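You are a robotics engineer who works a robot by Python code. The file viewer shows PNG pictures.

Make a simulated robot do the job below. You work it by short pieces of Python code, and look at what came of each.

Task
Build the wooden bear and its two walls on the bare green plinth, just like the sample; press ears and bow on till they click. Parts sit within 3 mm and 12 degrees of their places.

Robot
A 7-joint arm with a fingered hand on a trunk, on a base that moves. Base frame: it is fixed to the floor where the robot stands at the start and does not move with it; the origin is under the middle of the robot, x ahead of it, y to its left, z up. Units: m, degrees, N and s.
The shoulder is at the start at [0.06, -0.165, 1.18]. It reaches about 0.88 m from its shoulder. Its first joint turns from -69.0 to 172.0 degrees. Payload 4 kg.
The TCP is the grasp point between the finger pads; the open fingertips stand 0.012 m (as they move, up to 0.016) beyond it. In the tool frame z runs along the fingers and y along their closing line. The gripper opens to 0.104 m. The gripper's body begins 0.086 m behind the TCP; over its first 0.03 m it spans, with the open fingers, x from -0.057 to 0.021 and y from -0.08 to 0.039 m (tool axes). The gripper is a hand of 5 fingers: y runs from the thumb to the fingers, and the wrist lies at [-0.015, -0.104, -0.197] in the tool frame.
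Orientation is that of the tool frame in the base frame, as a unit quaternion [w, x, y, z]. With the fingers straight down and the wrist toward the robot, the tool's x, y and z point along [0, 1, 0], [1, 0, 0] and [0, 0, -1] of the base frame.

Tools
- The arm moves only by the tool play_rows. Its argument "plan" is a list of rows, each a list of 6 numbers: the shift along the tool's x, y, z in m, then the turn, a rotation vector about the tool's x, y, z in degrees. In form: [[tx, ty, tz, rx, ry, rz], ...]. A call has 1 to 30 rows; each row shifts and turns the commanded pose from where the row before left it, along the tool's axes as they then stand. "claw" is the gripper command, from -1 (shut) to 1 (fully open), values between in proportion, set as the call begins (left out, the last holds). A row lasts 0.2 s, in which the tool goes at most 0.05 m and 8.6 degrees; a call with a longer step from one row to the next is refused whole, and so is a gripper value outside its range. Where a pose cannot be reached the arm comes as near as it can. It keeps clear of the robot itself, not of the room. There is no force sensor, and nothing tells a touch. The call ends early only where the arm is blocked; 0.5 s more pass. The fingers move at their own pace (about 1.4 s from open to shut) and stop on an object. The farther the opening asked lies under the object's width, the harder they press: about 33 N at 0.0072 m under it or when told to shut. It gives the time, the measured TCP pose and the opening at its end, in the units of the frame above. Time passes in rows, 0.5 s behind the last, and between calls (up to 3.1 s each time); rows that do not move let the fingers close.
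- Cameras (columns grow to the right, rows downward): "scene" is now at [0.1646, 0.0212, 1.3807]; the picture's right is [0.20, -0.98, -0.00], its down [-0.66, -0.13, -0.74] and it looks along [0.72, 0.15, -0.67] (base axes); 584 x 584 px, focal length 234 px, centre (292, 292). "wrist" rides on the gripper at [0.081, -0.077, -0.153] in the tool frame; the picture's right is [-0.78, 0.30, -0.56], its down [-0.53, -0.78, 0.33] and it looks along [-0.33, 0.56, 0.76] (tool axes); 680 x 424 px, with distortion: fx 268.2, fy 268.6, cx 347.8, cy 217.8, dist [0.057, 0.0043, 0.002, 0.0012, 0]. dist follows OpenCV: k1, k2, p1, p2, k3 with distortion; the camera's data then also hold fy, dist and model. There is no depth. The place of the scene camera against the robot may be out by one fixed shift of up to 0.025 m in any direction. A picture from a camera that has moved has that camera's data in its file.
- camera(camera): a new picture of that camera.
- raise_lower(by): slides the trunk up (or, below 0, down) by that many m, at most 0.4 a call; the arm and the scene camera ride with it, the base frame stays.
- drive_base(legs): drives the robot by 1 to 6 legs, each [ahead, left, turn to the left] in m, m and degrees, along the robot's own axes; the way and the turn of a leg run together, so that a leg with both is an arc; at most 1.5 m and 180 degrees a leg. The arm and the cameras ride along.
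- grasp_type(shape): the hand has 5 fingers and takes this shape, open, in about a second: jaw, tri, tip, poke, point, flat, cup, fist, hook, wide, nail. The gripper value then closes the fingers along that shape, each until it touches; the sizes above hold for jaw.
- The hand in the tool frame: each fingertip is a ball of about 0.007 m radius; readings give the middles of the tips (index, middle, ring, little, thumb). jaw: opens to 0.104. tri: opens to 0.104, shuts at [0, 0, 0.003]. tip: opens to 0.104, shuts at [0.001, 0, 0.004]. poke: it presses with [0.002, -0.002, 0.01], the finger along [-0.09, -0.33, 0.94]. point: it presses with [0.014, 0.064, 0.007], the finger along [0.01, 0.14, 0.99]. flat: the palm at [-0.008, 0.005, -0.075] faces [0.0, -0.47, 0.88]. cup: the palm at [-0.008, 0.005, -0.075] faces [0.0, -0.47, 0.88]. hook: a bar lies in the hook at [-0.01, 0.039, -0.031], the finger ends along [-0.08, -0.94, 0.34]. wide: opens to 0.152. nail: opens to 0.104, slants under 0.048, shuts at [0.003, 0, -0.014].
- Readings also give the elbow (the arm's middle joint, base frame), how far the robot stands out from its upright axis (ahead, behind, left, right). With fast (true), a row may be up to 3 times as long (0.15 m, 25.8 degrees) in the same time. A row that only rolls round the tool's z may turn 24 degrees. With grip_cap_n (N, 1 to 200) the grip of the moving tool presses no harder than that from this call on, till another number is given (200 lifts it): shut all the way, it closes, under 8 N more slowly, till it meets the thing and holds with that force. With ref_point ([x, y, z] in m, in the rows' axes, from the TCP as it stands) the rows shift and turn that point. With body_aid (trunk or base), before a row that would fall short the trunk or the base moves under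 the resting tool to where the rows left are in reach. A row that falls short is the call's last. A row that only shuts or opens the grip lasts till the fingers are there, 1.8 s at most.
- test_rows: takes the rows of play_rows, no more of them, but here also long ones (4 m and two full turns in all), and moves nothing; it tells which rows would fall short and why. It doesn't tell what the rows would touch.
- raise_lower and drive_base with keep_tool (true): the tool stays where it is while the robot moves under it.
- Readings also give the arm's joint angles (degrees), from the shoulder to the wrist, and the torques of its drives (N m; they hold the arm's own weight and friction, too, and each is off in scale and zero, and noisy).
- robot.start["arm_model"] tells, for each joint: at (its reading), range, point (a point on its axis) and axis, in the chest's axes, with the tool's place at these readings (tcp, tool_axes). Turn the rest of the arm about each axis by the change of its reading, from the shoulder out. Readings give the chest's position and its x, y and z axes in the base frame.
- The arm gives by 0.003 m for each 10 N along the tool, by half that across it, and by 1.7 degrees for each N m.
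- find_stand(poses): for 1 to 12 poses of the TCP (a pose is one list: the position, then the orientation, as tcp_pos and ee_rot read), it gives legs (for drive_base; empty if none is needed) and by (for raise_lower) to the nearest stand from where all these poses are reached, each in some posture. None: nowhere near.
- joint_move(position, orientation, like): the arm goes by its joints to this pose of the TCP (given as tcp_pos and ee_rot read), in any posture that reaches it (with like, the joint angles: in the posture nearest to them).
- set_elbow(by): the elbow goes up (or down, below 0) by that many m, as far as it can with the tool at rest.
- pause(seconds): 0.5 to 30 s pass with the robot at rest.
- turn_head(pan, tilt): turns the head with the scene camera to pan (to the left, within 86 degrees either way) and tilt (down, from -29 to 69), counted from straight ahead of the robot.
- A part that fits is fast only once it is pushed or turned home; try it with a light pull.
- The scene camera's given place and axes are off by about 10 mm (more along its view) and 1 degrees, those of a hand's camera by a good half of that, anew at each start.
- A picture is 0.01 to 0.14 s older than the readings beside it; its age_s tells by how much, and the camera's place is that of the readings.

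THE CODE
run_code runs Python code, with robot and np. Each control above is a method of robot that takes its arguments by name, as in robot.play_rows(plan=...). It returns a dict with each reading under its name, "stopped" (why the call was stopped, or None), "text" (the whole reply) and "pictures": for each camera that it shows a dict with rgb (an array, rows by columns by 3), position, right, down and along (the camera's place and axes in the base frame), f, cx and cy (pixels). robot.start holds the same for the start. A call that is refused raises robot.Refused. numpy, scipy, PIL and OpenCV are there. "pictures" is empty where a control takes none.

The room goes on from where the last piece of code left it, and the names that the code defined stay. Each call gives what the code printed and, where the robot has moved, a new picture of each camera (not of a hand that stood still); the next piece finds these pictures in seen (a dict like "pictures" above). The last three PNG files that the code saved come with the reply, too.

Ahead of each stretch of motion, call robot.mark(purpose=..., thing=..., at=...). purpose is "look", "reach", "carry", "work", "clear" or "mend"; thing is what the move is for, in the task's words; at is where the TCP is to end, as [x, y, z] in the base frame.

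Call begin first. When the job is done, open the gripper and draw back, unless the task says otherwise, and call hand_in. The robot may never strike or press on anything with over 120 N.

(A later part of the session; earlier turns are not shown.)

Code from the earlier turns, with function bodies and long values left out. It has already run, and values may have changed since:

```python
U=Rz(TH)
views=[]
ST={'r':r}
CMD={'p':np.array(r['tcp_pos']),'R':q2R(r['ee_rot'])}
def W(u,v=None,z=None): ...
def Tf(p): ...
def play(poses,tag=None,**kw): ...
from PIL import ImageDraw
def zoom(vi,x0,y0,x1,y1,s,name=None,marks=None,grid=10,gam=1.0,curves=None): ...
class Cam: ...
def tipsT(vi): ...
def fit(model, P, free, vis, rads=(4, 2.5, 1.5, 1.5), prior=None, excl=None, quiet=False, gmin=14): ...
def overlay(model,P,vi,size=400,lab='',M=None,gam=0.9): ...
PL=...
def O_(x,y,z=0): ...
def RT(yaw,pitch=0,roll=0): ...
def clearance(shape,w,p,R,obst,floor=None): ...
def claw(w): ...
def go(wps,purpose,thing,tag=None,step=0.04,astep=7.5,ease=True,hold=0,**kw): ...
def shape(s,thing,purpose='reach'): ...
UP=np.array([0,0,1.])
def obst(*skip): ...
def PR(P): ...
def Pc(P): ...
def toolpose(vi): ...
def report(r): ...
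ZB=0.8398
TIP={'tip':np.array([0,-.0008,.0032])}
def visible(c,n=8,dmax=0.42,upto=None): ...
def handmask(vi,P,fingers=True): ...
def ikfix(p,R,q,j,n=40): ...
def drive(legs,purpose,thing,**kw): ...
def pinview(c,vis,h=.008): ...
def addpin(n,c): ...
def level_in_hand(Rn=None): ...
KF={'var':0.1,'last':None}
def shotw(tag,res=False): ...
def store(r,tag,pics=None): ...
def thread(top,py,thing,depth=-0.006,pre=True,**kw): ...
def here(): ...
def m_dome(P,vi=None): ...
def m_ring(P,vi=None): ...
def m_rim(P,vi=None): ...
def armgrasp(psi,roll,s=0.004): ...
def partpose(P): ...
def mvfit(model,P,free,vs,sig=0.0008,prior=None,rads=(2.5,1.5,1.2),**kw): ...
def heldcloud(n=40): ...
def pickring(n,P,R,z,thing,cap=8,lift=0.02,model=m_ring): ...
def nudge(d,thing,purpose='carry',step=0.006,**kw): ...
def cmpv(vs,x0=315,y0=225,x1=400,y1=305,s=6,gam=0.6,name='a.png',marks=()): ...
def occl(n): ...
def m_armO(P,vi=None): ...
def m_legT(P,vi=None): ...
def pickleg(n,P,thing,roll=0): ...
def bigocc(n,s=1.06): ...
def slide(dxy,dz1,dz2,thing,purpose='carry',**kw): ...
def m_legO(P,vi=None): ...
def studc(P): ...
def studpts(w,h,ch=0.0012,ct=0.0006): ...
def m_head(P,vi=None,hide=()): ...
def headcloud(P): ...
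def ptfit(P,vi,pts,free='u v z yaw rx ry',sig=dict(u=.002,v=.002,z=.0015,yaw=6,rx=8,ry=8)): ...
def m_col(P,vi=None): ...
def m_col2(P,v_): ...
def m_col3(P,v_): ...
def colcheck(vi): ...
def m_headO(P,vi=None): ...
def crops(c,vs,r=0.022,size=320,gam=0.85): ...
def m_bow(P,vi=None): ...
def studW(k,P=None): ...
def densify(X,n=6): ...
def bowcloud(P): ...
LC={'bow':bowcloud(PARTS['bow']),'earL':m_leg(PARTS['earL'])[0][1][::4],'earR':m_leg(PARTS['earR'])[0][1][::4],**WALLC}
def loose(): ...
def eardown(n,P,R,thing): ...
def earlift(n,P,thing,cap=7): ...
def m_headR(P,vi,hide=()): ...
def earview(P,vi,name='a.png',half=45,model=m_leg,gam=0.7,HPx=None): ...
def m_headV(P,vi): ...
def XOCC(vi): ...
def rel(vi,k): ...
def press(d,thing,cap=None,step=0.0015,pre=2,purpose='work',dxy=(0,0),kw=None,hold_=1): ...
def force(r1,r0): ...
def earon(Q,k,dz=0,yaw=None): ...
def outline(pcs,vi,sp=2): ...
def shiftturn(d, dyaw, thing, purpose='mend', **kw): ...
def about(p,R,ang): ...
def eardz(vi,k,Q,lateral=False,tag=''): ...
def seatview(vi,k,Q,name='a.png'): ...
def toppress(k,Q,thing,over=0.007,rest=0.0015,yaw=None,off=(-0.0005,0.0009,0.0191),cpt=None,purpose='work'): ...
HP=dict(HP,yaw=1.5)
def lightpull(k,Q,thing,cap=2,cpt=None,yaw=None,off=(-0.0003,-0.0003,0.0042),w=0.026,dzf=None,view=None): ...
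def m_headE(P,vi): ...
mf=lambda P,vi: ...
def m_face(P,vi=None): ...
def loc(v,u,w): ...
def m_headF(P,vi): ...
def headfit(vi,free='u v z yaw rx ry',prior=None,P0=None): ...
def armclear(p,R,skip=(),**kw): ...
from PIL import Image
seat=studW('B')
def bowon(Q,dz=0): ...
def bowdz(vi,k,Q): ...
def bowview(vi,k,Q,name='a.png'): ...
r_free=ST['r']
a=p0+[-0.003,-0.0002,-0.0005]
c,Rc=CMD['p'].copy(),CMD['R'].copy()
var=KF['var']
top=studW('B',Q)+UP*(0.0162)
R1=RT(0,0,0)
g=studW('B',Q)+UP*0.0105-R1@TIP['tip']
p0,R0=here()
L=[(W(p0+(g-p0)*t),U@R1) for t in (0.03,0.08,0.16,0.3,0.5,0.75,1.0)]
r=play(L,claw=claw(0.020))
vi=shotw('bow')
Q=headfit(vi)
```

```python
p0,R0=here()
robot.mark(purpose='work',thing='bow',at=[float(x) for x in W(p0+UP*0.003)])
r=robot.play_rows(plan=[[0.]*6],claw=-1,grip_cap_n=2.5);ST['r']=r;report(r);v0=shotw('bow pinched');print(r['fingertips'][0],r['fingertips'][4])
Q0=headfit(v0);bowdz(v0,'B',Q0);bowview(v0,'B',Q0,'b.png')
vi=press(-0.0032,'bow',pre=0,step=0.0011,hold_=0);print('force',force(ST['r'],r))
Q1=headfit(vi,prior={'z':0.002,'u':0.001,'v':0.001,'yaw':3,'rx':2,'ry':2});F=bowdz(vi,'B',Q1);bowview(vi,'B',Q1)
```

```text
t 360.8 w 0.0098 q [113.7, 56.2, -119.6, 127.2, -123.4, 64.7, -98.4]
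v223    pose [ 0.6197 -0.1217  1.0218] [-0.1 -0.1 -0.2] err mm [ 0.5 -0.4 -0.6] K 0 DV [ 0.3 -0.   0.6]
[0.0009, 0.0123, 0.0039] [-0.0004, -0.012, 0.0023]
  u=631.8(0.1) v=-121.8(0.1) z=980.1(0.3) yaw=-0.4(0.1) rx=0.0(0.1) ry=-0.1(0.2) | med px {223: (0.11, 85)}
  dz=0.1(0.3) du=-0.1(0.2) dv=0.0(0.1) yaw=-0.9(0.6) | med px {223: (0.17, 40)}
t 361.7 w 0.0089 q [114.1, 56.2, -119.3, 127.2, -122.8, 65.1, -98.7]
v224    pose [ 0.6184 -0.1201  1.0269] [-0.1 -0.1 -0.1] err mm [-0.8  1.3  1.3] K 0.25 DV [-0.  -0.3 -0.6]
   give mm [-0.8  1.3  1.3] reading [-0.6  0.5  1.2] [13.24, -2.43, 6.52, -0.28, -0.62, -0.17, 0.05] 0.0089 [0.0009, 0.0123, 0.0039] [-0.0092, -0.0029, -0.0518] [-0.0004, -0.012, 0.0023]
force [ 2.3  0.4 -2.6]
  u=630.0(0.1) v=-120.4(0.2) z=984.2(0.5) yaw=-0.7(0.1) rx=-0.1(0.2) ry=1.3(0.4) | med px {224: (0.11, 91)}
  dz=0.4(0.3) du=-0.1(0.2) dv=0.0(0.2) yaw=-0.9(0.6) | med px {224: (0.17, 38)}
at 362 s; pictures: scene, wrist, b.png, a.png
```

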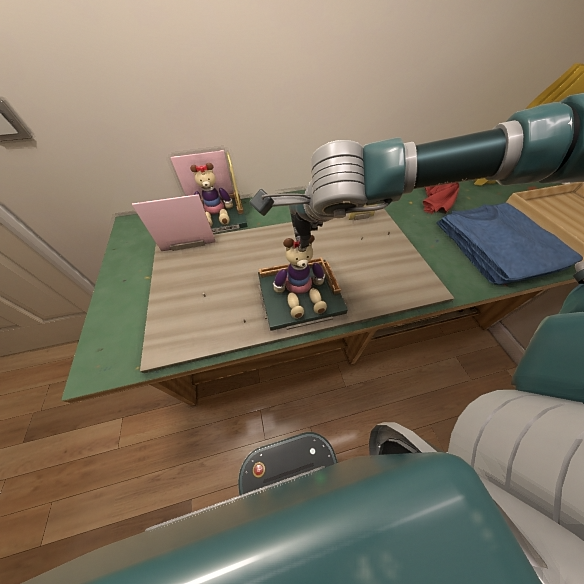

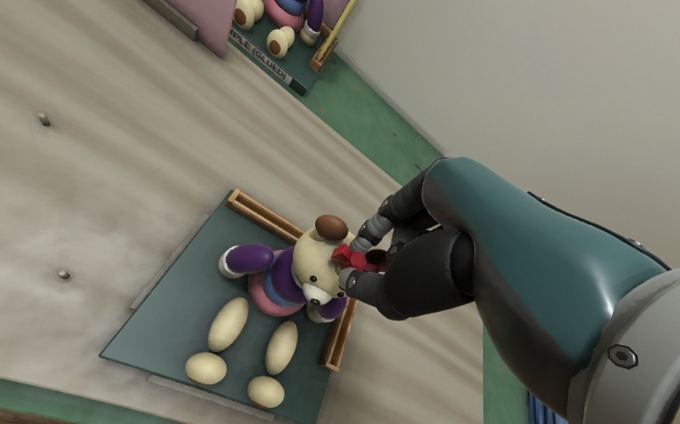

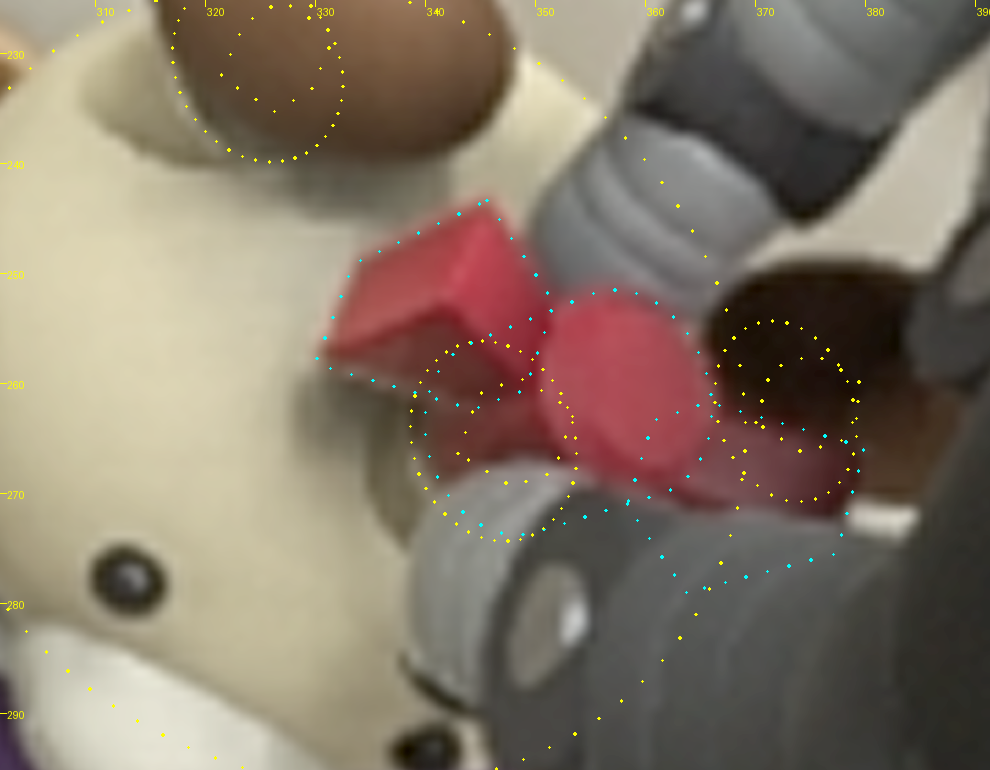

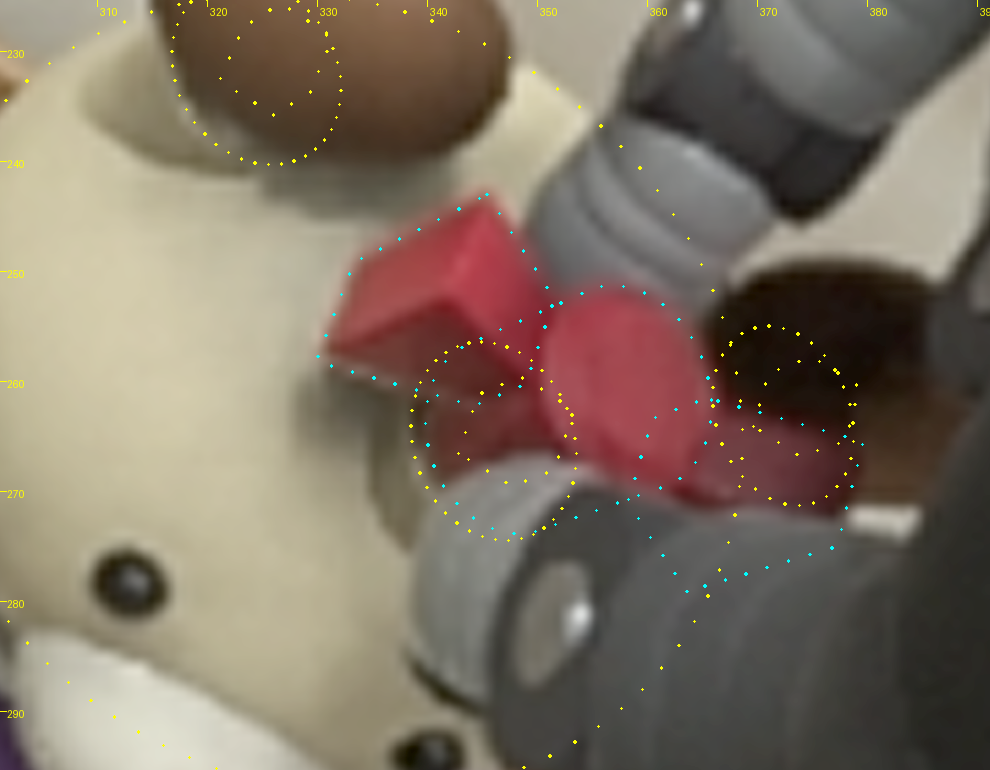

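```python
p0,R0=here()
L=[(W(p0-UP*0.0012*(i+1)),U@R0) for i in range(3)]
robot.mark(purpose='work',thing='bow',at=[float(x) for x in L[-1][0]]);play(L)
robot.mark(purpose='clear',thing='bow',at=[float(x) for x in CMD['p']])
r=robot.play_rows(plan=[[0.]*6],claw=claw(0.022));ST['r']=r;report(r);vi=shotw('bow let go')
Q=headfit(vi,prior={'z':0.002,'u':0.001,'v':0.001,'yaw':3,'rx':2,'ry':2});F=bowdz(vi,'B',Q);bowview(vi,'B',Q)
```

```text
t 362.5 w 0.0089 q [113.8, 56.2, -119.4, 127.1, -123.1, 64.8, -98.6]
t 364.0 w 0.0205 q [113.7, 56.2, -119.4, 127.2, -123.2, 64.9, -98.5]
v225    pose [ 0.6183 -0.1205  1.0235] [-0.1 -0.1 -0.1] err mm [-0.9  0.8  1.5] K 0.25 DV [ 0.1 -0.5 -0.7]
  u=629.4(0.2) v=-120.8(0.2) z=980.9(0.5) yaw=-1.4(0.2) rx=-0.2(0.2) ry=-0.4(0.4) | med px {225: (0.15, 78)}
  dz=0.3(0.3) du=-0.1(0.1) dv=0.1(0.1) yaw=-1.1(0.4) | med px {225: (0.11, 51)}
at 364 s; pictures: scene, wrist, a.png
```

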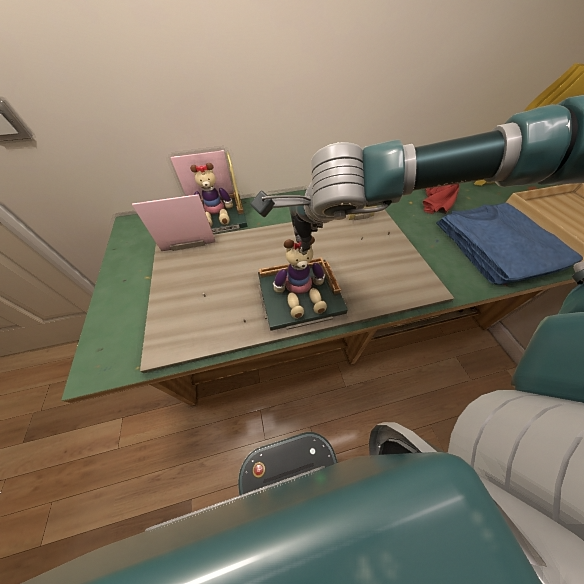

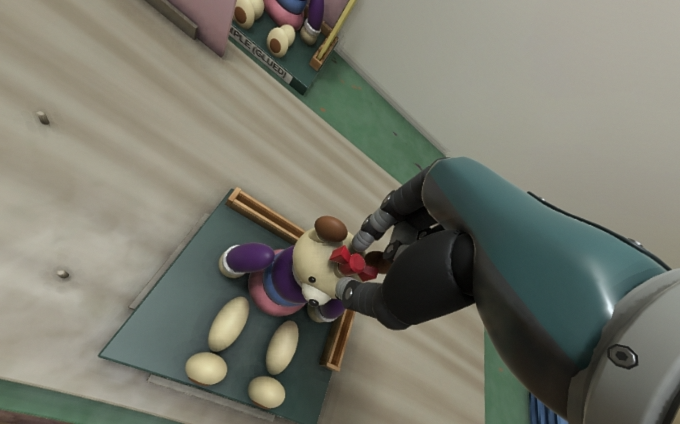

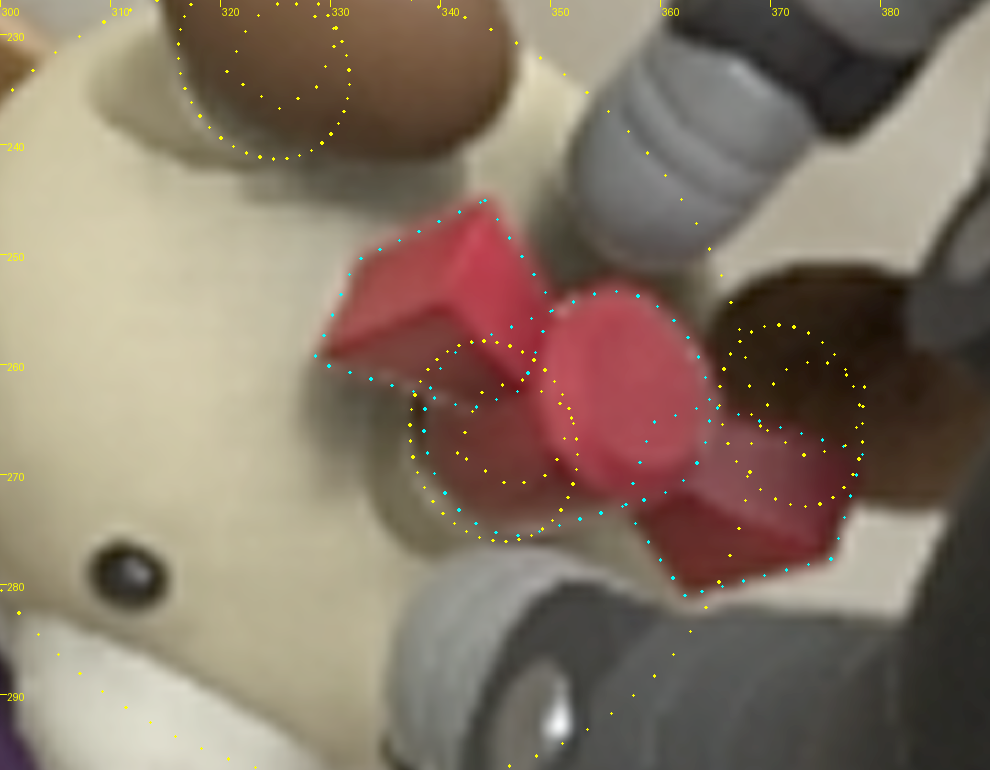

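```python
HP['yaw']=-1.4
for k in ('pwall','ywall'): print(k,LC[k].min(0),LC[k].max(0))
cy=np.array([0.895,-0.44,0.93])
def seenfrac(cloud):
    out=[]
    for vi,v in enumerate(views):
        if v['cam']!='wrist': continue
        C=Cam(vi);Y=(cloud-C.c)@C.R.T
        ok=(Y[:,2]>0.03)&(np.abs(Y[:,0]/Y[:,2])<1.5)&(np.abs(Y[:,1]/Y[:,2])<1.0)
        if ok.sum()<5: continue
        p=C(cloud[ok]);ins=(p[:,0]>0)&(p[:,0]<680)&(p[:,1]>0)&(p[:,1]<424)
        if ins.sum()<5: continue
        fr=(~handmask(vi,p[ins])).sum()/len(cloud)
        out.append((round(fr,2),vi,round(np.linalg.norm(cloud.mean(0)-C.c),2),C.c.round(2).tolist()))
    return out
sy=seenfrac(LC['ywall'][::7]);print([o for o in sy if o[0]>0.45])
sp=seenfrac(LC['pwall'][::7]);print([o for o in sp if o[0]>0.6])
```

```text
pwall [0.888 0.095 0.84 ] [0.902 0.276 1.018]
ywall [ 0.885 -0.492  0.84 ] [ 0.905 -0.383  1.018]
[(np.float64(1.0), 1, np.float64(0.74), [0.41, 0.01, 1.26]), (np.float64(0.56), 6, np.float64(0.47), [0.54, -0.18, 1.09]), (np.float64(1.0), 11, np.float64(0.5), [0.59, -0.07, 1.09]), (np.float64(1.0), 12, np.float64(0.5), [0.6, -0.07, 1.08]), (np.float64(0.99), 13, np.float64(0.5), [0.6, -0.06, 1.08]), (np.float64(0.81), 14, np.float64(0.49), [0.6, -0.06, 1.03]), (np.float64(0.81), 15, np.float64(0.49), [0.6, -0.07, 1.03]), (np.float64(0.9), 19, np.float64(0.5), [0.61, -0.06, 1.09]), (np.float64(0.83), 21, np.float64(0.42), [0.67, -0.11, 1.05]), (np.float64(0.81), 22, np.float64(0.44), [0.67, -0.08, 1.04]), (np.float64(0.77), 23, np.float64(0.4), [0.68, -0.12, 1.03]), (np.float64(0.76), 24, np.float64(0.42), [0.67, -0.1, 1.03]), (np.float64(0.56), 25, np.float64(0.45), [0.65, -0.07, 1.02]), (np.float64(0.65), 26, np.float64(0.48), [0.62, -0.06, 1.02]), (np.float64(0.75), 27, np.float64(0.5), [0.59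, -0.05, 1.02]), (np.float64(1.0), 36, np.float64(0.51), [0.57, -0.07, 1.07]), (np.float64(1.0), 37, np.float64(0.51), [0.58, -0.07, 1.06]), (np.float64(1.0), 38, np.float64(0.5), [0.58, -0.07, 1.06]), (np.float64(1.0), 39, np.float64(0.5), [0.58, -0.07, 1.06]), (np.float64(0.98), 40, np.float64(0.5), [0.58, -0.06, 1.04]), (np.float64(0.98), 41, np.float64(0.5), [0.58, -0.07, 1.04]), (np.float64(0.91), 58, np.float64(0.64), [0.46, 0.0, 1.06]), (np.float64(0.95), 59, np.float64(0.63), [0.46, 0.0, 1.04]), (np.float64(0.99), 60, np.float64(0.63), [0.45, 0.0, 1.03]), (np.float64(0.99), 61, np.float64(0.63), [0.46, 0.0, 1.03]), (np.float64(0.75), 62, np.float64(0.27), [0.7, -0.3, 1.05]), (np.float64(0.73), 63, np.float64(0.26), [0.7, -0.3, 1.01]), (np.float64(0.73), 64, np.float64(0.26), [0.7, -0.3, 1.01]), (np.float64(0.95), 65, np.float64(0.6), [0.46, -0.05, 1.05]), (np.float64(0.99), 66, np.float64(0.6), [0.46, -0.05, 1.05]), (np.float64(1.0), 67, np.float64(0.59), [0.46, -0.05, 1.04]), (np.float64(1.0), 68, np.float64(0.59), [0.46, -0.05, 1.03]), (np.float64(1.0), 69, np.float64(0.59), [0.46, -0.05, 1.03]), (np.float64(0.54), 76, np.float64(0.57), [0.64, 0.05, 1.07]), (np.float64(1.0), 82, np.float64(0.68), [0.7, 0.19, 1.1]), (np.float64(0.89), 83, np.float64(0.75), [0.76, 0.29, 1.03]), (np.float64(0.76), 84, np.float64(0.74), [0.76, 0.29, 1.01]), (np.float64(0.76), 85, np.float64(0.74), [0.76, 0.28, 1.01]), (np.float64(0.88), 86, np.float64(0.74), [0.76, 0.28, 1.03]), (np.float64(0.88), 87, np.float64(0.74), [0.76, 0.28, 1.03]), (np.float64(0.8), 88, np.float64(0.74), [0.76, 0.28, 1.02]), (np.float64(0.8), 89, np.float64(0.74), [0.76, 0.29, 1.01]), (np.float64(0.74), 90, np.float64(0.74), [0.76, 0.29, 1.0]), (np.float64(0.74), 91, np.float64(0.74), [0.76, 0.29, 1.0]), (np.float64(0.84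), 92, np.float64(0.74), [0.76, 0.29, 1.02]), (np.float64(0.99), 107, np.float64(0.66), [0.66, 0.16, 1.05]), (np.float64(0.82), 108, np.float64(0.65), [0.66, 0.16, 1.01]), (np.float64(0.81), 109, np.float64(0.65), [0.66, 0.16, 1.01]), (np.float64(0.93), 110, np.float64(0.65), [0.66, 0.16, 1.03]), (np.float64(0.49), 125, np.float64(0.34), [0.75, -0.13, 1.0]), (np.float64(0.49), 126, np.float64(0.34), [0.75, -0.13, 0.98]), (np.float64(0.48), 127, np.float64(0.34), [0.75, -0.13, 0.98]), (np.float64(0.48), 128, np.float64(0.34), [0.75, -0.13, 0.99]), (np.float64(0.94), 135, np.float64(0.24), [0.72, -0.32, 1.02]), (np.float64(0.75), 136, np.float64(0.21), [0.72, -0.33, 0.97]), (np.float64(0.75), 137, np.float64(0.21), [0.72, -0.33, 0.97]), (np.float64(0.84), 138, np.float64(0.22), [0.72, -0.33, 1.0]), (np.float64(0.65), 139, np.float64(0.55), [0.56, -0.02, 1.06]), (np.float64(0.64), 140, np.float64(0.55), [0.57, -0.02, 1.05]), (np.float64(0.63), 141, np.float64(0.54), [0.57, -0.02, 1.04]), (np.float64(0.63), 142, np.float64(0.54), [0.57, -0.02, 1.03]), (np.float64(0.63), 143, np.float64(0.54), [0.57, -0.02, 1.03]), (np.float64(0.52), 211, np.float64(0.36), [0.64, -0.2, 1.01]), (np.float64(0.52), 212, np.float64(0.36), [0.64, -0.2, 1.02]), (np.float64(0.51), 213, np.float64(0.37), [0.64, -0.2, 1.06])]
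[(np.float64(1.0), 2, np.float64(0.52), [0.54, 0.22, 1.31]), (np.float64(0.67), 52, np.float64(0.33), [0.59, 0.23, 1.04]), (np.float64(0.83), 55, np.float64(0.34), [0.59, 0.23, 1.08]), (np.float64(0.71), 56, np.float64(0.4), [0.53, 0.22, 1.08]), (np.float64(0.72), 57, np.float64(0.4), [0.53, 0.22, 1.08]), (np.float64(0.85), 70, np.float64(0.45), [0.48, 0.16, 1.1]), (np.float64(0.78), 71, np.float64(0.38), [0.53, 0.2, 1.0]), (np.float64(0.69), 72, np.float64(0.37), [0.53, 0.2, 0.99]), (np.float64(0.69), 73, np.float64(0.37), [0.53, 0.2, 0.99]), (np.float64(0.72), 74, np.float64(0.37), [0.53, 0.2, 0.99]), (np.float64(0.72), 75, np.float64(0.37), [0.53, 0.2, 0.99]), (np.float64(0.77), 83, np.float64(0.2), [0.76, 0.29, 1.03]), (np.float64(0.62), 84, np.float64(0.19), [0.76, 0.29, 1.01]), (np.float64(0.62), 85, np.float64(0.19), [0.76, 0.28, 1.01]), (np.float64(0.75), 86, np.float64(0.2), [0.76, 0.28, 1.03]), (np.float64(0.75), 87, np.float64(0.2), [0.76, 0.28, 1.03]), (np.float64(0.67), 88, np.float64(0.19), [0.76, 0.28, 1.02]), (np.float64(0.66), 89, np.float64(0.19), [0.76, 0.29, 1.01]), (np.float64(0.63), 90, np.float64(0.18), [0.76, 0.29, 1.0]), (np.float64(0.63), 91, np.float64(0.18), [0.76, 0.29, 1.0]), (np.float64(0.73), 92, np.float64(0.19), [0.76, 0.29, 1.02])]
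at 364 s; pictures: none, as the robot has not moved
```

```python
def full(v): 
    I=Image.fromarray(views[v]['p']['rgb']).copy();ImageDraw.Draw(I).text((5,5),f'v{v}',fill='red');return I
def grid_(ims,n,name):
    w,h=ims[0].size;S=Image.new('RGB',(w*n,h*((len(ims)+n-1)//n)))
    for i,I in enumerate(ims): S.paste(I,((i%n)*w,(i//n)*h))
    S.save(name)
grid_([full(v) for v in (135,136,62,168,11,21)],2,'a.png')
grid_([full(v) for v in (2,83,90,55,115,196)],2,'b.png')
```

```text
at 364 s; pictures: a.png, b.png
```

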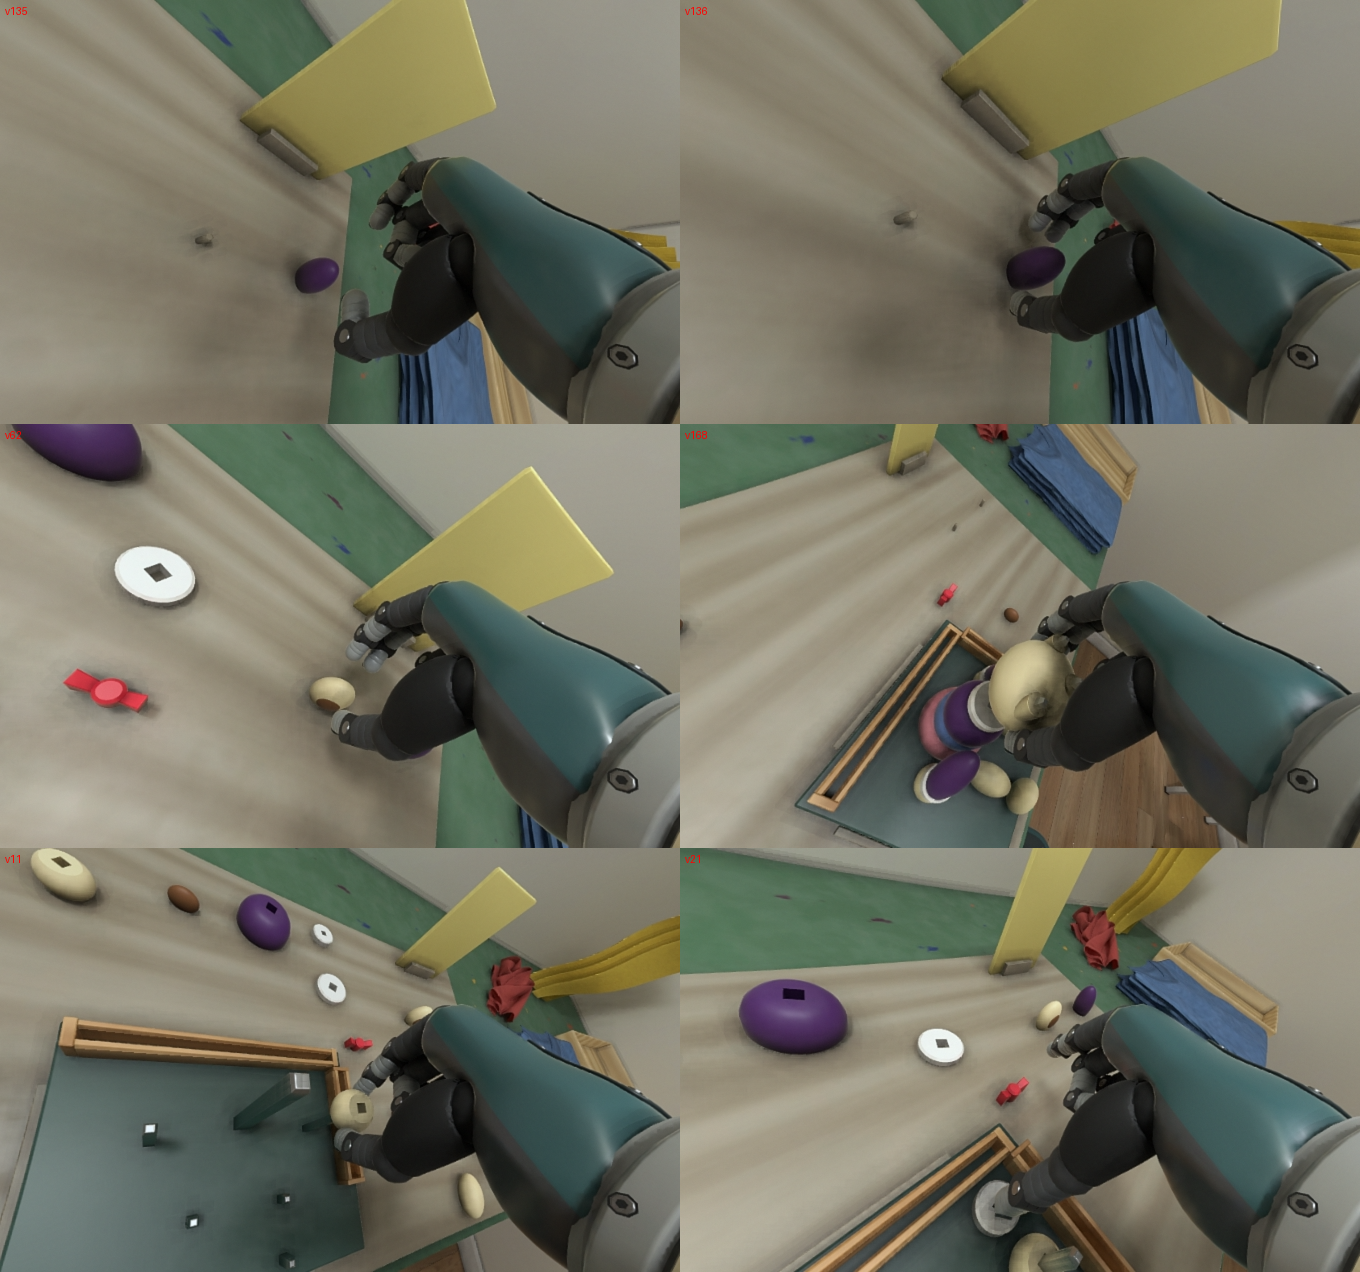

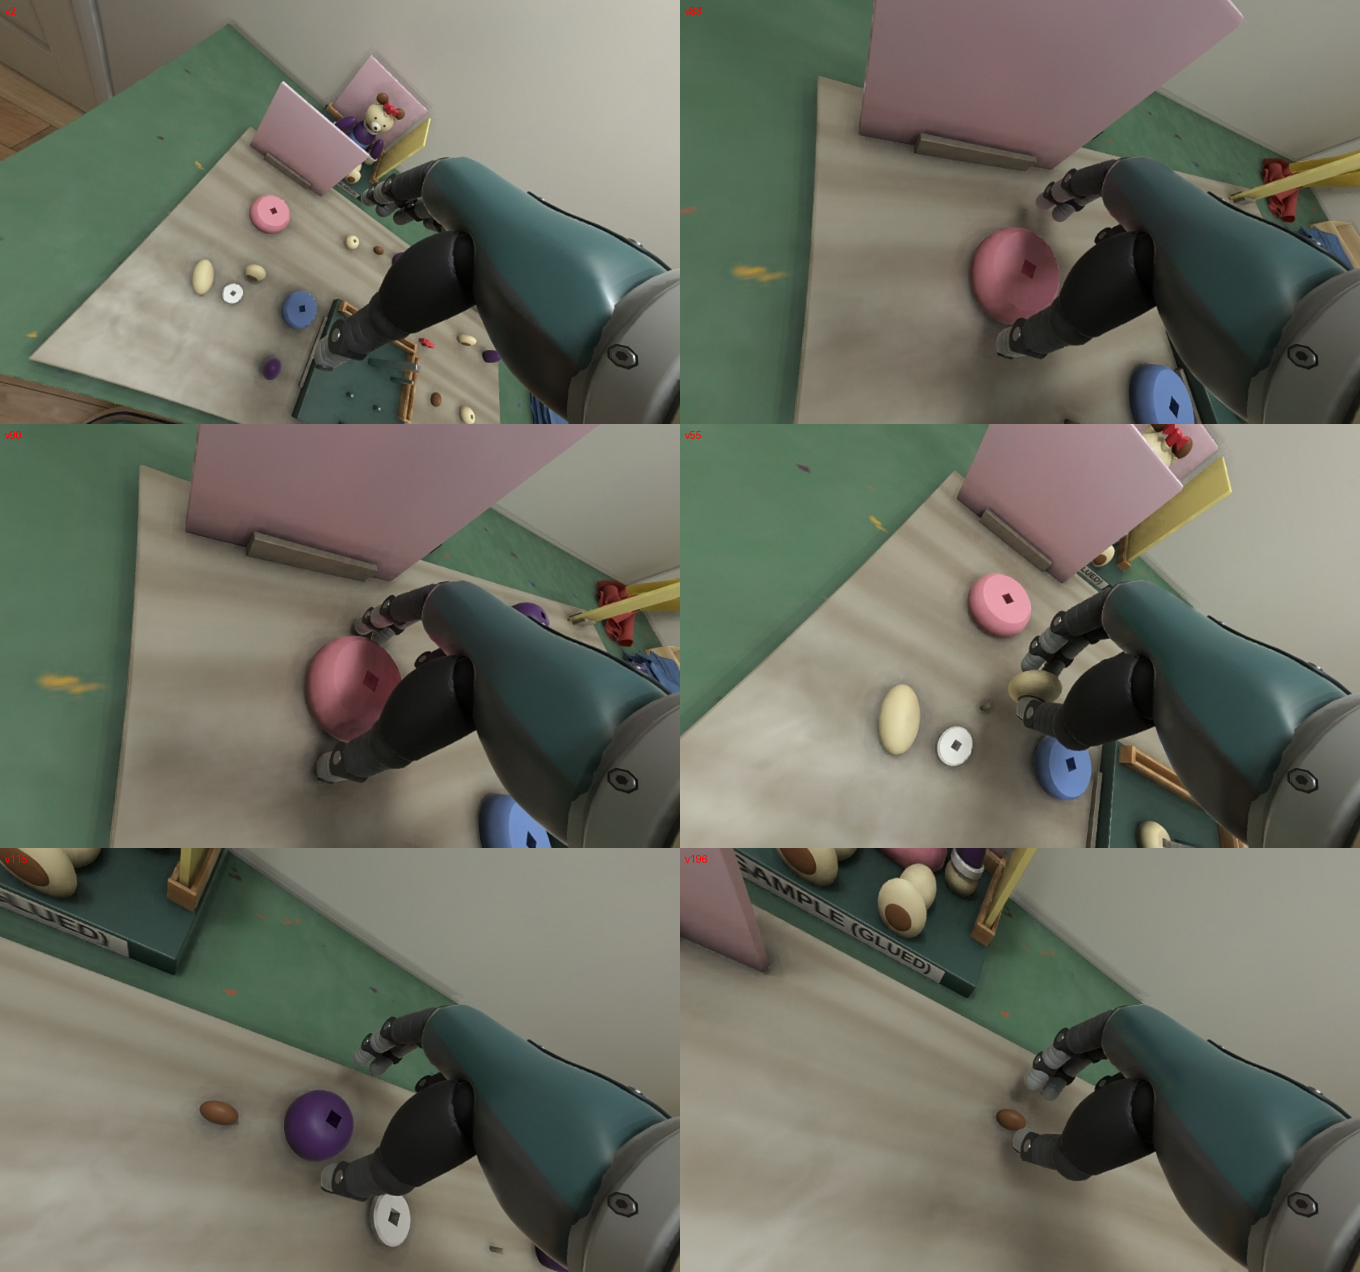

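```python
def rbox(t,l,h,rr):
    o=[]
    dirs=[np.array(d,float)/np.linalg.norm(d) for d in [(1,0,0),(0,1,0),(0,0,1),(1,1,0),(1,0,1),(0,1,1)]]
    for sx in(-1,1):
        for sy in(-1,1):
            for sz in(-1,1):
                c=np.array([sx*(t/2-rr),sy*(l/2-rr),h/2+sz*(h/2-rr)])
                for d in dirs: o.append(c+rr*d*[sx,sy,sz])
    return np.array(o)
def m_wall(P,vi=None):
    X0=rbox(P['t'],P['l'],P['h'],P['rr']);R=PR(P);c=Pc(P)
    zmin=P.get('zmin',0.004);ymid=P.get('ymid',0)
    def keep(X,p,C):
        Y=(X-c)@R;return ~((Y[:,2]<zmin)&(np.abs(Y[:,1])<ymid))
    return [('hull',X0@R.T+c,dict(keep=keep))]
YW=dict(u=0.895,v=-0.4375,z=ZB,yaw=0,rx=0,ry=0,t=0.006,l=0.098,h=0.177,rr=0.001,ymid=0.045)
grid_([overlay(m_wall,YW,v,450) for v in (135,136,62,11,21,213)],3,'a.png')
c=Cam(62)(np.array([0.895,-0.39,1.016]))[0];zoom(62,c[0]-30,c[1]-20,c[0]+30,c[1]+30,12,'b.png');
c=Cam(136)(np.array([0.895,-0.39,0.84]))[0];zoom(136,c[0]-20,c[1]-30,c[0]+110,c[1]+95,8,'c.png');
```

```text
at 364 s; pictures: a.png, b.png, c.png
```

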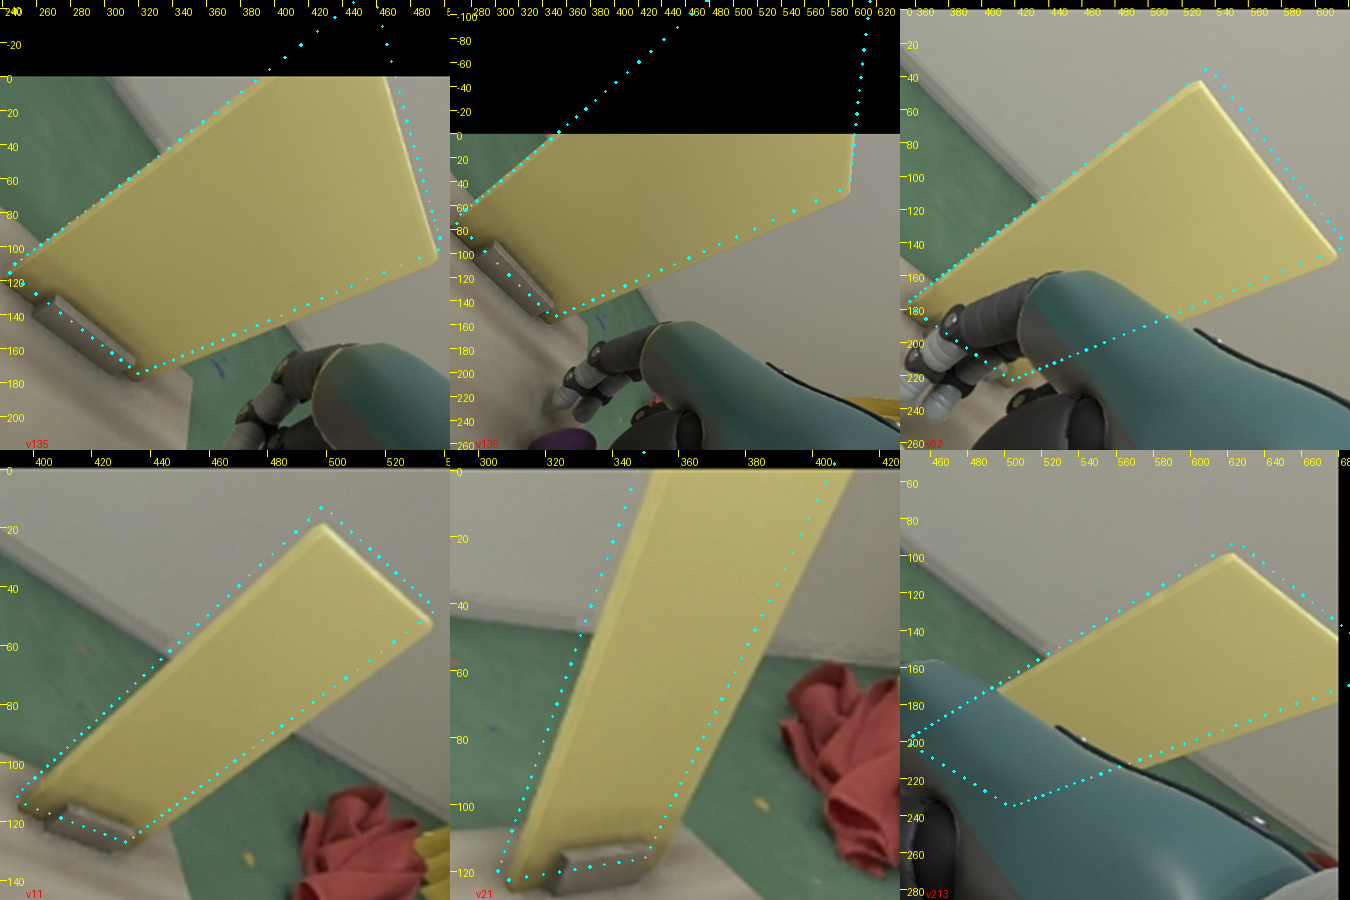

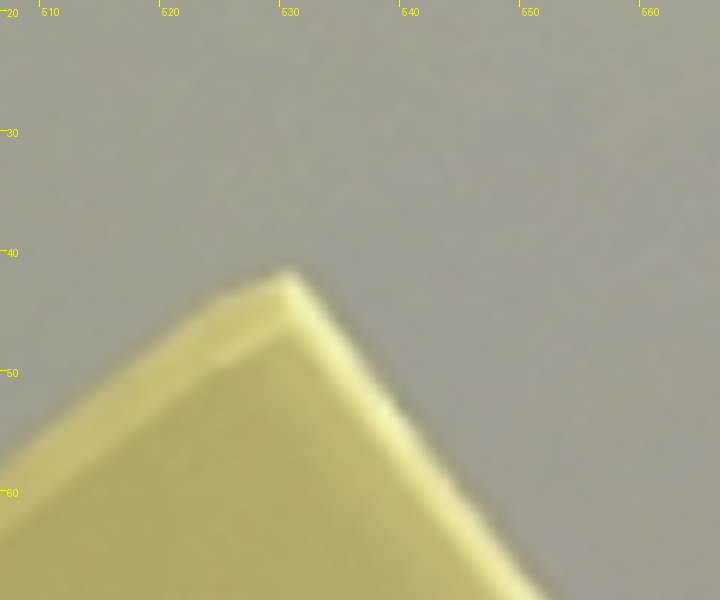

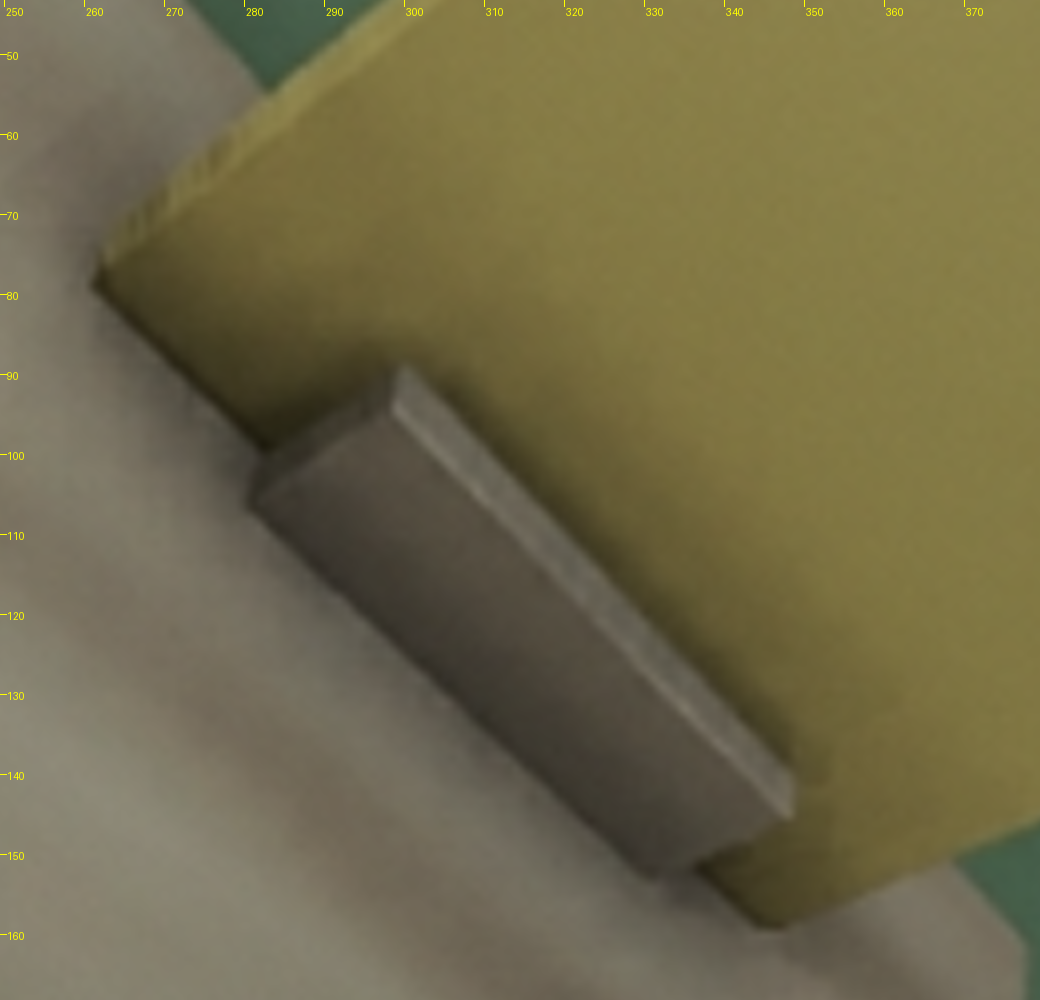

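```python
YW.update(u=0.889,h=0.175)
vsY=[135,136,138,62,63,11,21,23,213,125]
YW=fit(m_wall,YW,'u v yaw l h',vsY,rads=(8,5,3),gmin=8)
YW=mvfit(m_wall,YW,'u v yaw ry l h t',vsY+[83,90,107],sig=0.0008,gmin=8,prior={'t':0.002})
grid_([overlay(mvfit.mm,mvfit.Q,v,450) for v in (135,136,62,11,21,213,83,90,107)],3,'a.png')
```

```text
u=885.6(0.1) v=-433.6(0.1) yaw=-1.2(0.1) l=97.9(0.1) h=175.2(0.0) | med px {135: (0.09, 68), 136: (0.17, 43), 138: (0.11, 54), 62: (0.17, 61), 63: (0.12, 56), 11: (0.14, 81), 21: (0.15, 62), 23: (0.14, 57), 213: (0.09, 41), 125: (0.55, 37)}
{'u': 886.9, 'v': -434.8, 'yaw': -0.4, 'ry': -0.1, 'l': 99.0, 'h': 174.9, 't': 6.9} {135: [0.5, -0.1, 0.1], 136: [-0.1, 0.4, -0.4], 138: [0.4, 0.1, 0.6], 62: [0.7, -0.2, -0.3], 63: [0.4, 0.1, 0.4], 11: [0.2, -0.1, 0.4], 21: [-0.1, 0.1, 0.3], 23: [-0.0, -0.1, 0.0], 213: [0.2, 0.1, 0.3], 125: [-1.4, 0.4, 0.0], 83: [-0.2, -0.2, -0.0], 90: [-1.2, -0.2, 1.0], 107: [-1.0, -0.3, 0.3]}
   res {135: (0.07, 68), 136: (0.06, 43), 138: (0.06, 54), 62: (0.05, 61), 63: (0.07, 56), 11: (0.06, 81), 21: (0.05, 62), 23: (0.05, 57), 213: (0.05, 41), 125: (0.07, 37), 83: (0.11, 72), 90: (0.09, 59), 107: (0.05, 84)}
at 364 s; pictures: a.png
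```

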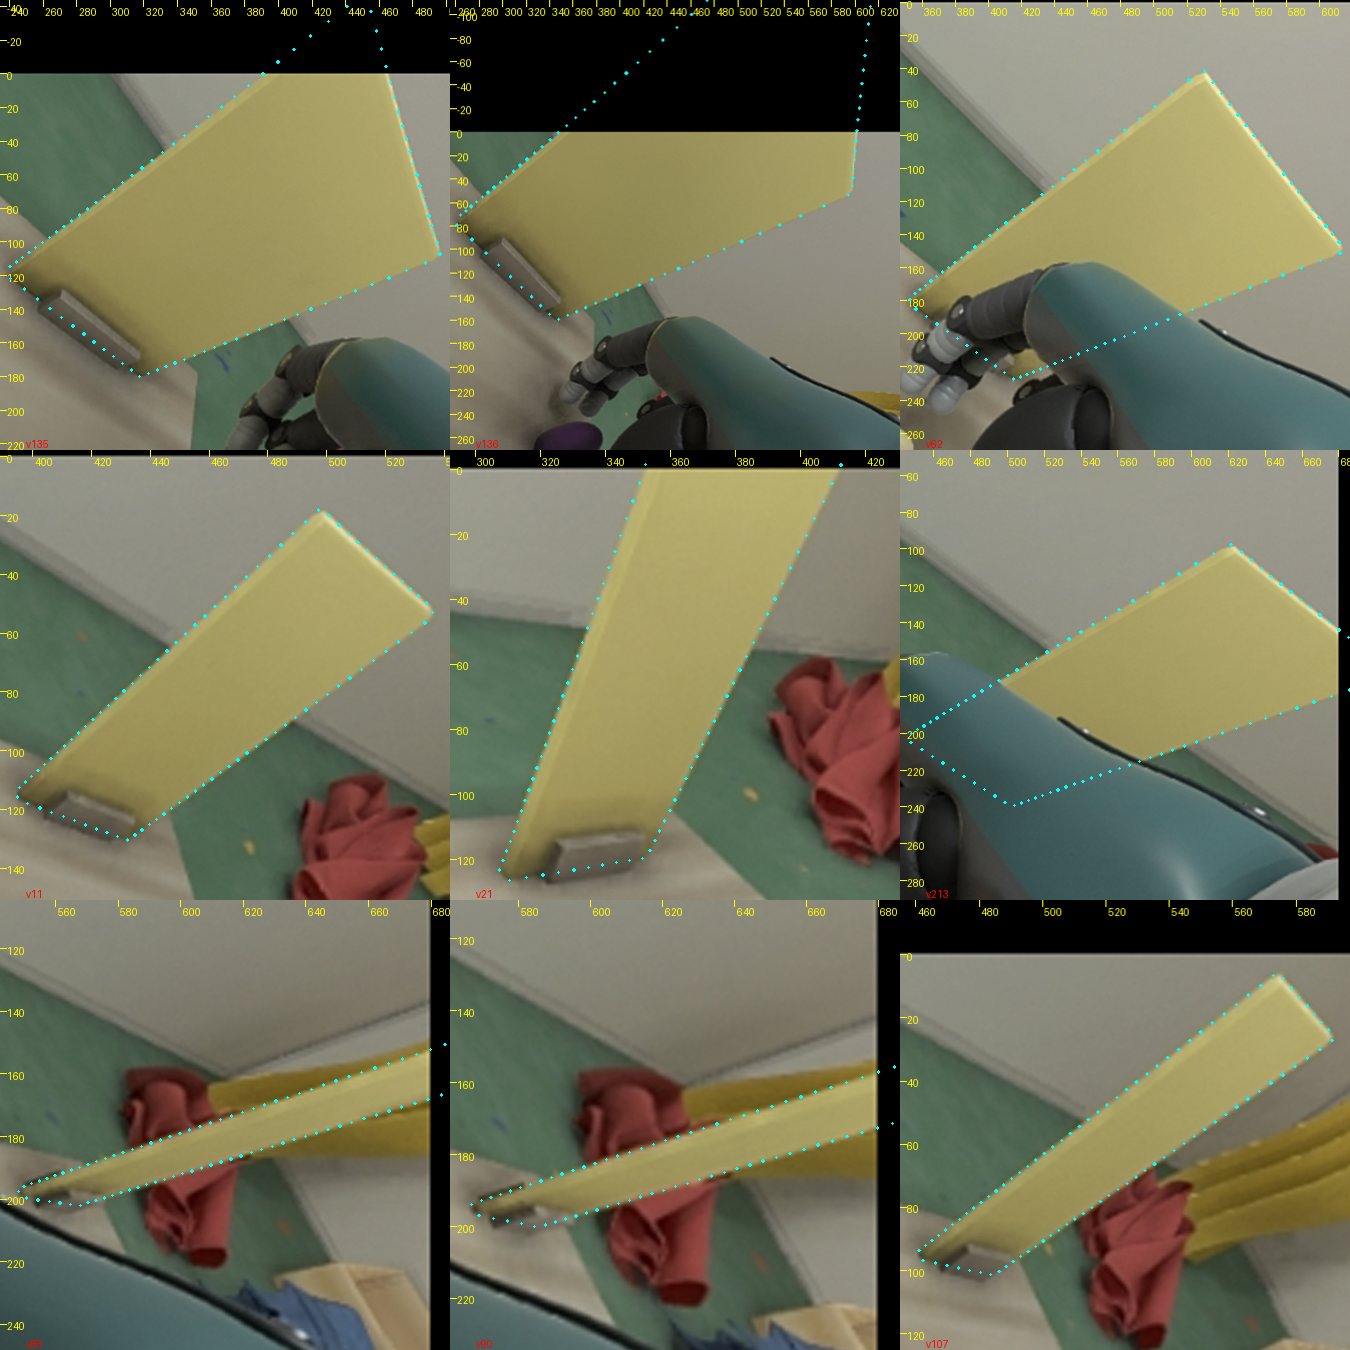

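```python
YW['rr']=0.0003
YW=mvfit(m_wall,YW,'u v yaw ry l h t',vsY+[83,90,107],sig=0.0008,gmin=8,prior={'t':0.002})
PW=dict(YW,u=0.892,v=0.185,l=0.177,ymid=0.065)
vsP=[2,55,70,71,83,90,86,52,196,214]
PW=fit(m_wall,PW,'u v yaw l h',vsP,rads=(8,5,3),gmin=8)
PW=mvfit(m_wall,PW,'u v yaw ry l h t',vsP,sig=0.0008,gmin=8,prior={'t':0.001})
grid_([overlay(mvfit.mm,mvfit.Q,v,450) for v in (2,55,70,71,83,90,52,196,214)],3,'a.png')
cS=O_(-0.006,-0.095,0.018);print(visible(cS,14));cB=O_(0.058,0.0,0.018);print(visible(cB,14))
grid_(crops(cS,visible(cS,12),r=0.07,size=400),4,'b.png')
```

```text
{'u': 886.9, 'v': -434.9, 'yaw': -0.6, 'ry': -0.1, 'l': 98.5, 'h': 174.7, 't': 6.3} {135: [0.5, 0.0, 0.3], 136: [-0.1, 0.6, -0.4], 138: [0.3, 0.3, 0.7], 62: [0.7, -0.1, -0.2], 63: [0.3, 0.3, 0.6], 11: [0.3, -0.2, 0.5], 21: [0.0, -0.0, 0.2], 23: [0.1, -0.2, -0.1], 213: [0.2, 0.1, 0.4], 125: [-1.2, 0.1, 0.0], 83: [-0.2, -0.1, -0.0], 90: [-1.2, -0.1, 1.4], 107: [-1.0, -0.4, 0.4]}
   res {135: (0.06, 68), 136: (0.06, 43), 138: (0.06, 54), 62: (0.05, 61), 63: (0.04, 56), 11: (0.06, 81), 21: (0.05, 62), 23: (0.06, 57), 213: (0.05, 41), 125: (0.06, 36), 83: (0.11, 72), 90: (0.1, 60), 107: (0.05, 85)}
  u=894.1(0.1) v=185.8(0.0) yaw=-0.7(0.1) l=176.1(0.1) h=175.0(0.0) | med px {2: (0.06, 73), 55: (0.12, 47), 70: (0.68, 50), 71: (0.42, 37), 83: (0.13, 35), 86: (0.29, 33), 52: (0.19, 33), 214: (0.61, 17)}
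{'u': 894.5, 'v': 185.8, 'yaw': -0.7, 'ry': -0.3, 'l': 176.4, 'h': 175.1, 't': 6.5} {2: [0.3, -0.3, -0.3], 55: [0.1, -0.1, -0.4], 70: [-0.2, 1.3, 0.2], 71: [-1.0, 0.7, 0.2], 83: [-0.2, -0.0, -0.1], 90: [0.0, 0.0, -0.0], 86: [0.5, -0.5, -0.2], 52: [-0.4, 0.0, -0.2], 196: [-0.0, -0.0, 0.0], 214: [0.7, -0.4, 0.5]}
   res {2: (0.06, 73), 55: (0.06, 47), 70: (0.04, 49), 71: (0.05, 37), 83: (0.06, 35), 86: (0.11, 34), 52: (0.07, 33), 214: (0.08, 17)}
Traceback (most recent call last):
  File "code238", line 7, in <module>
    grid_([overlay(mvfit.mm,mvfit.Q,v,450) for v in (2,55,70,71,83,90,52,196,214)],3,'a.png')
           ~~~~~~~^^^^^^^^^^^^^^^^^^^^^^^^
  File "code14", line 110, in overlay
    pp=np.concatenate(pp);H,Wd=prep(vi).shape[:2];q=np.clip(pp,0,[Wd,H]);c=(q.max(0)+q.min(0))/2;h=(q.max(0)-q.min(0)).max()/2+6
ValueError: need at least one array to concatenate
at 364 s; pictures: none, as the robot has not moved
```

```python
grid_([overlay(mvfit.mm,mvfit.Q,v,450) for v in (2,55,70,71,83,214)],3,'a.png')
cS=O_(-0.006,-0.095,0.018);print(visible(cS,14));cB=O_(0.058,0.0,0.018);print(visible(cB,14))
grid_(crops(cS,visible(cS,12),r=0.065,size=400),4,'b.png')
grid_(crops(cB,visible(cB,12),r=0.11,size=400),4,'c.png')
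print({k:round(v,4) for k,v in PL.items()})
```

```text
[105, 102, 21, 151, 26, 31, 148, 6, 29, 12, 157, 28, 139, 65]
[31, 25, 22, 211, 26, 29, 105, 149, 210, 14, 27, 213, 102, 157]
{'pu': 0.6302, 'pv': -0.1212, 'pz': 0.8616, 'pyaw': -0.6616, 'xf': -0.1129, 'xb': 0.07, 'yl': 0.1046, 'yr': -0.1036, 'hs': 0.018, 'sx0': 0.0487, 'sx1': 0.066, 'sy0': -0.0895, 'sy1': 0.0985, 'tx0': -0.0592, 'tx1': 0.047, 'ty0': -0.102, 'ty1': -0.0868, 'hp': 0.1171, 'wp': 0.01, 'chp': 0.003, 'ctp': 0.0011, 'w': 0.0059, 'ch': 0.003, 'ct': 0.0011, 'ax': -0.0081, 'ay': 0.0561, 'ayaw': 0, 'ha': 0.0552, 'lx': -0.0601, 'ly': 0.0301, 'lyaw': 0, 'hl': 0.0145, 'fx': -0.0993, 'fy': 0.0301, 'fyaw': 0, 'hf': 0.0175}
at 364 s; pictures: a.png, b.png, c.png
```

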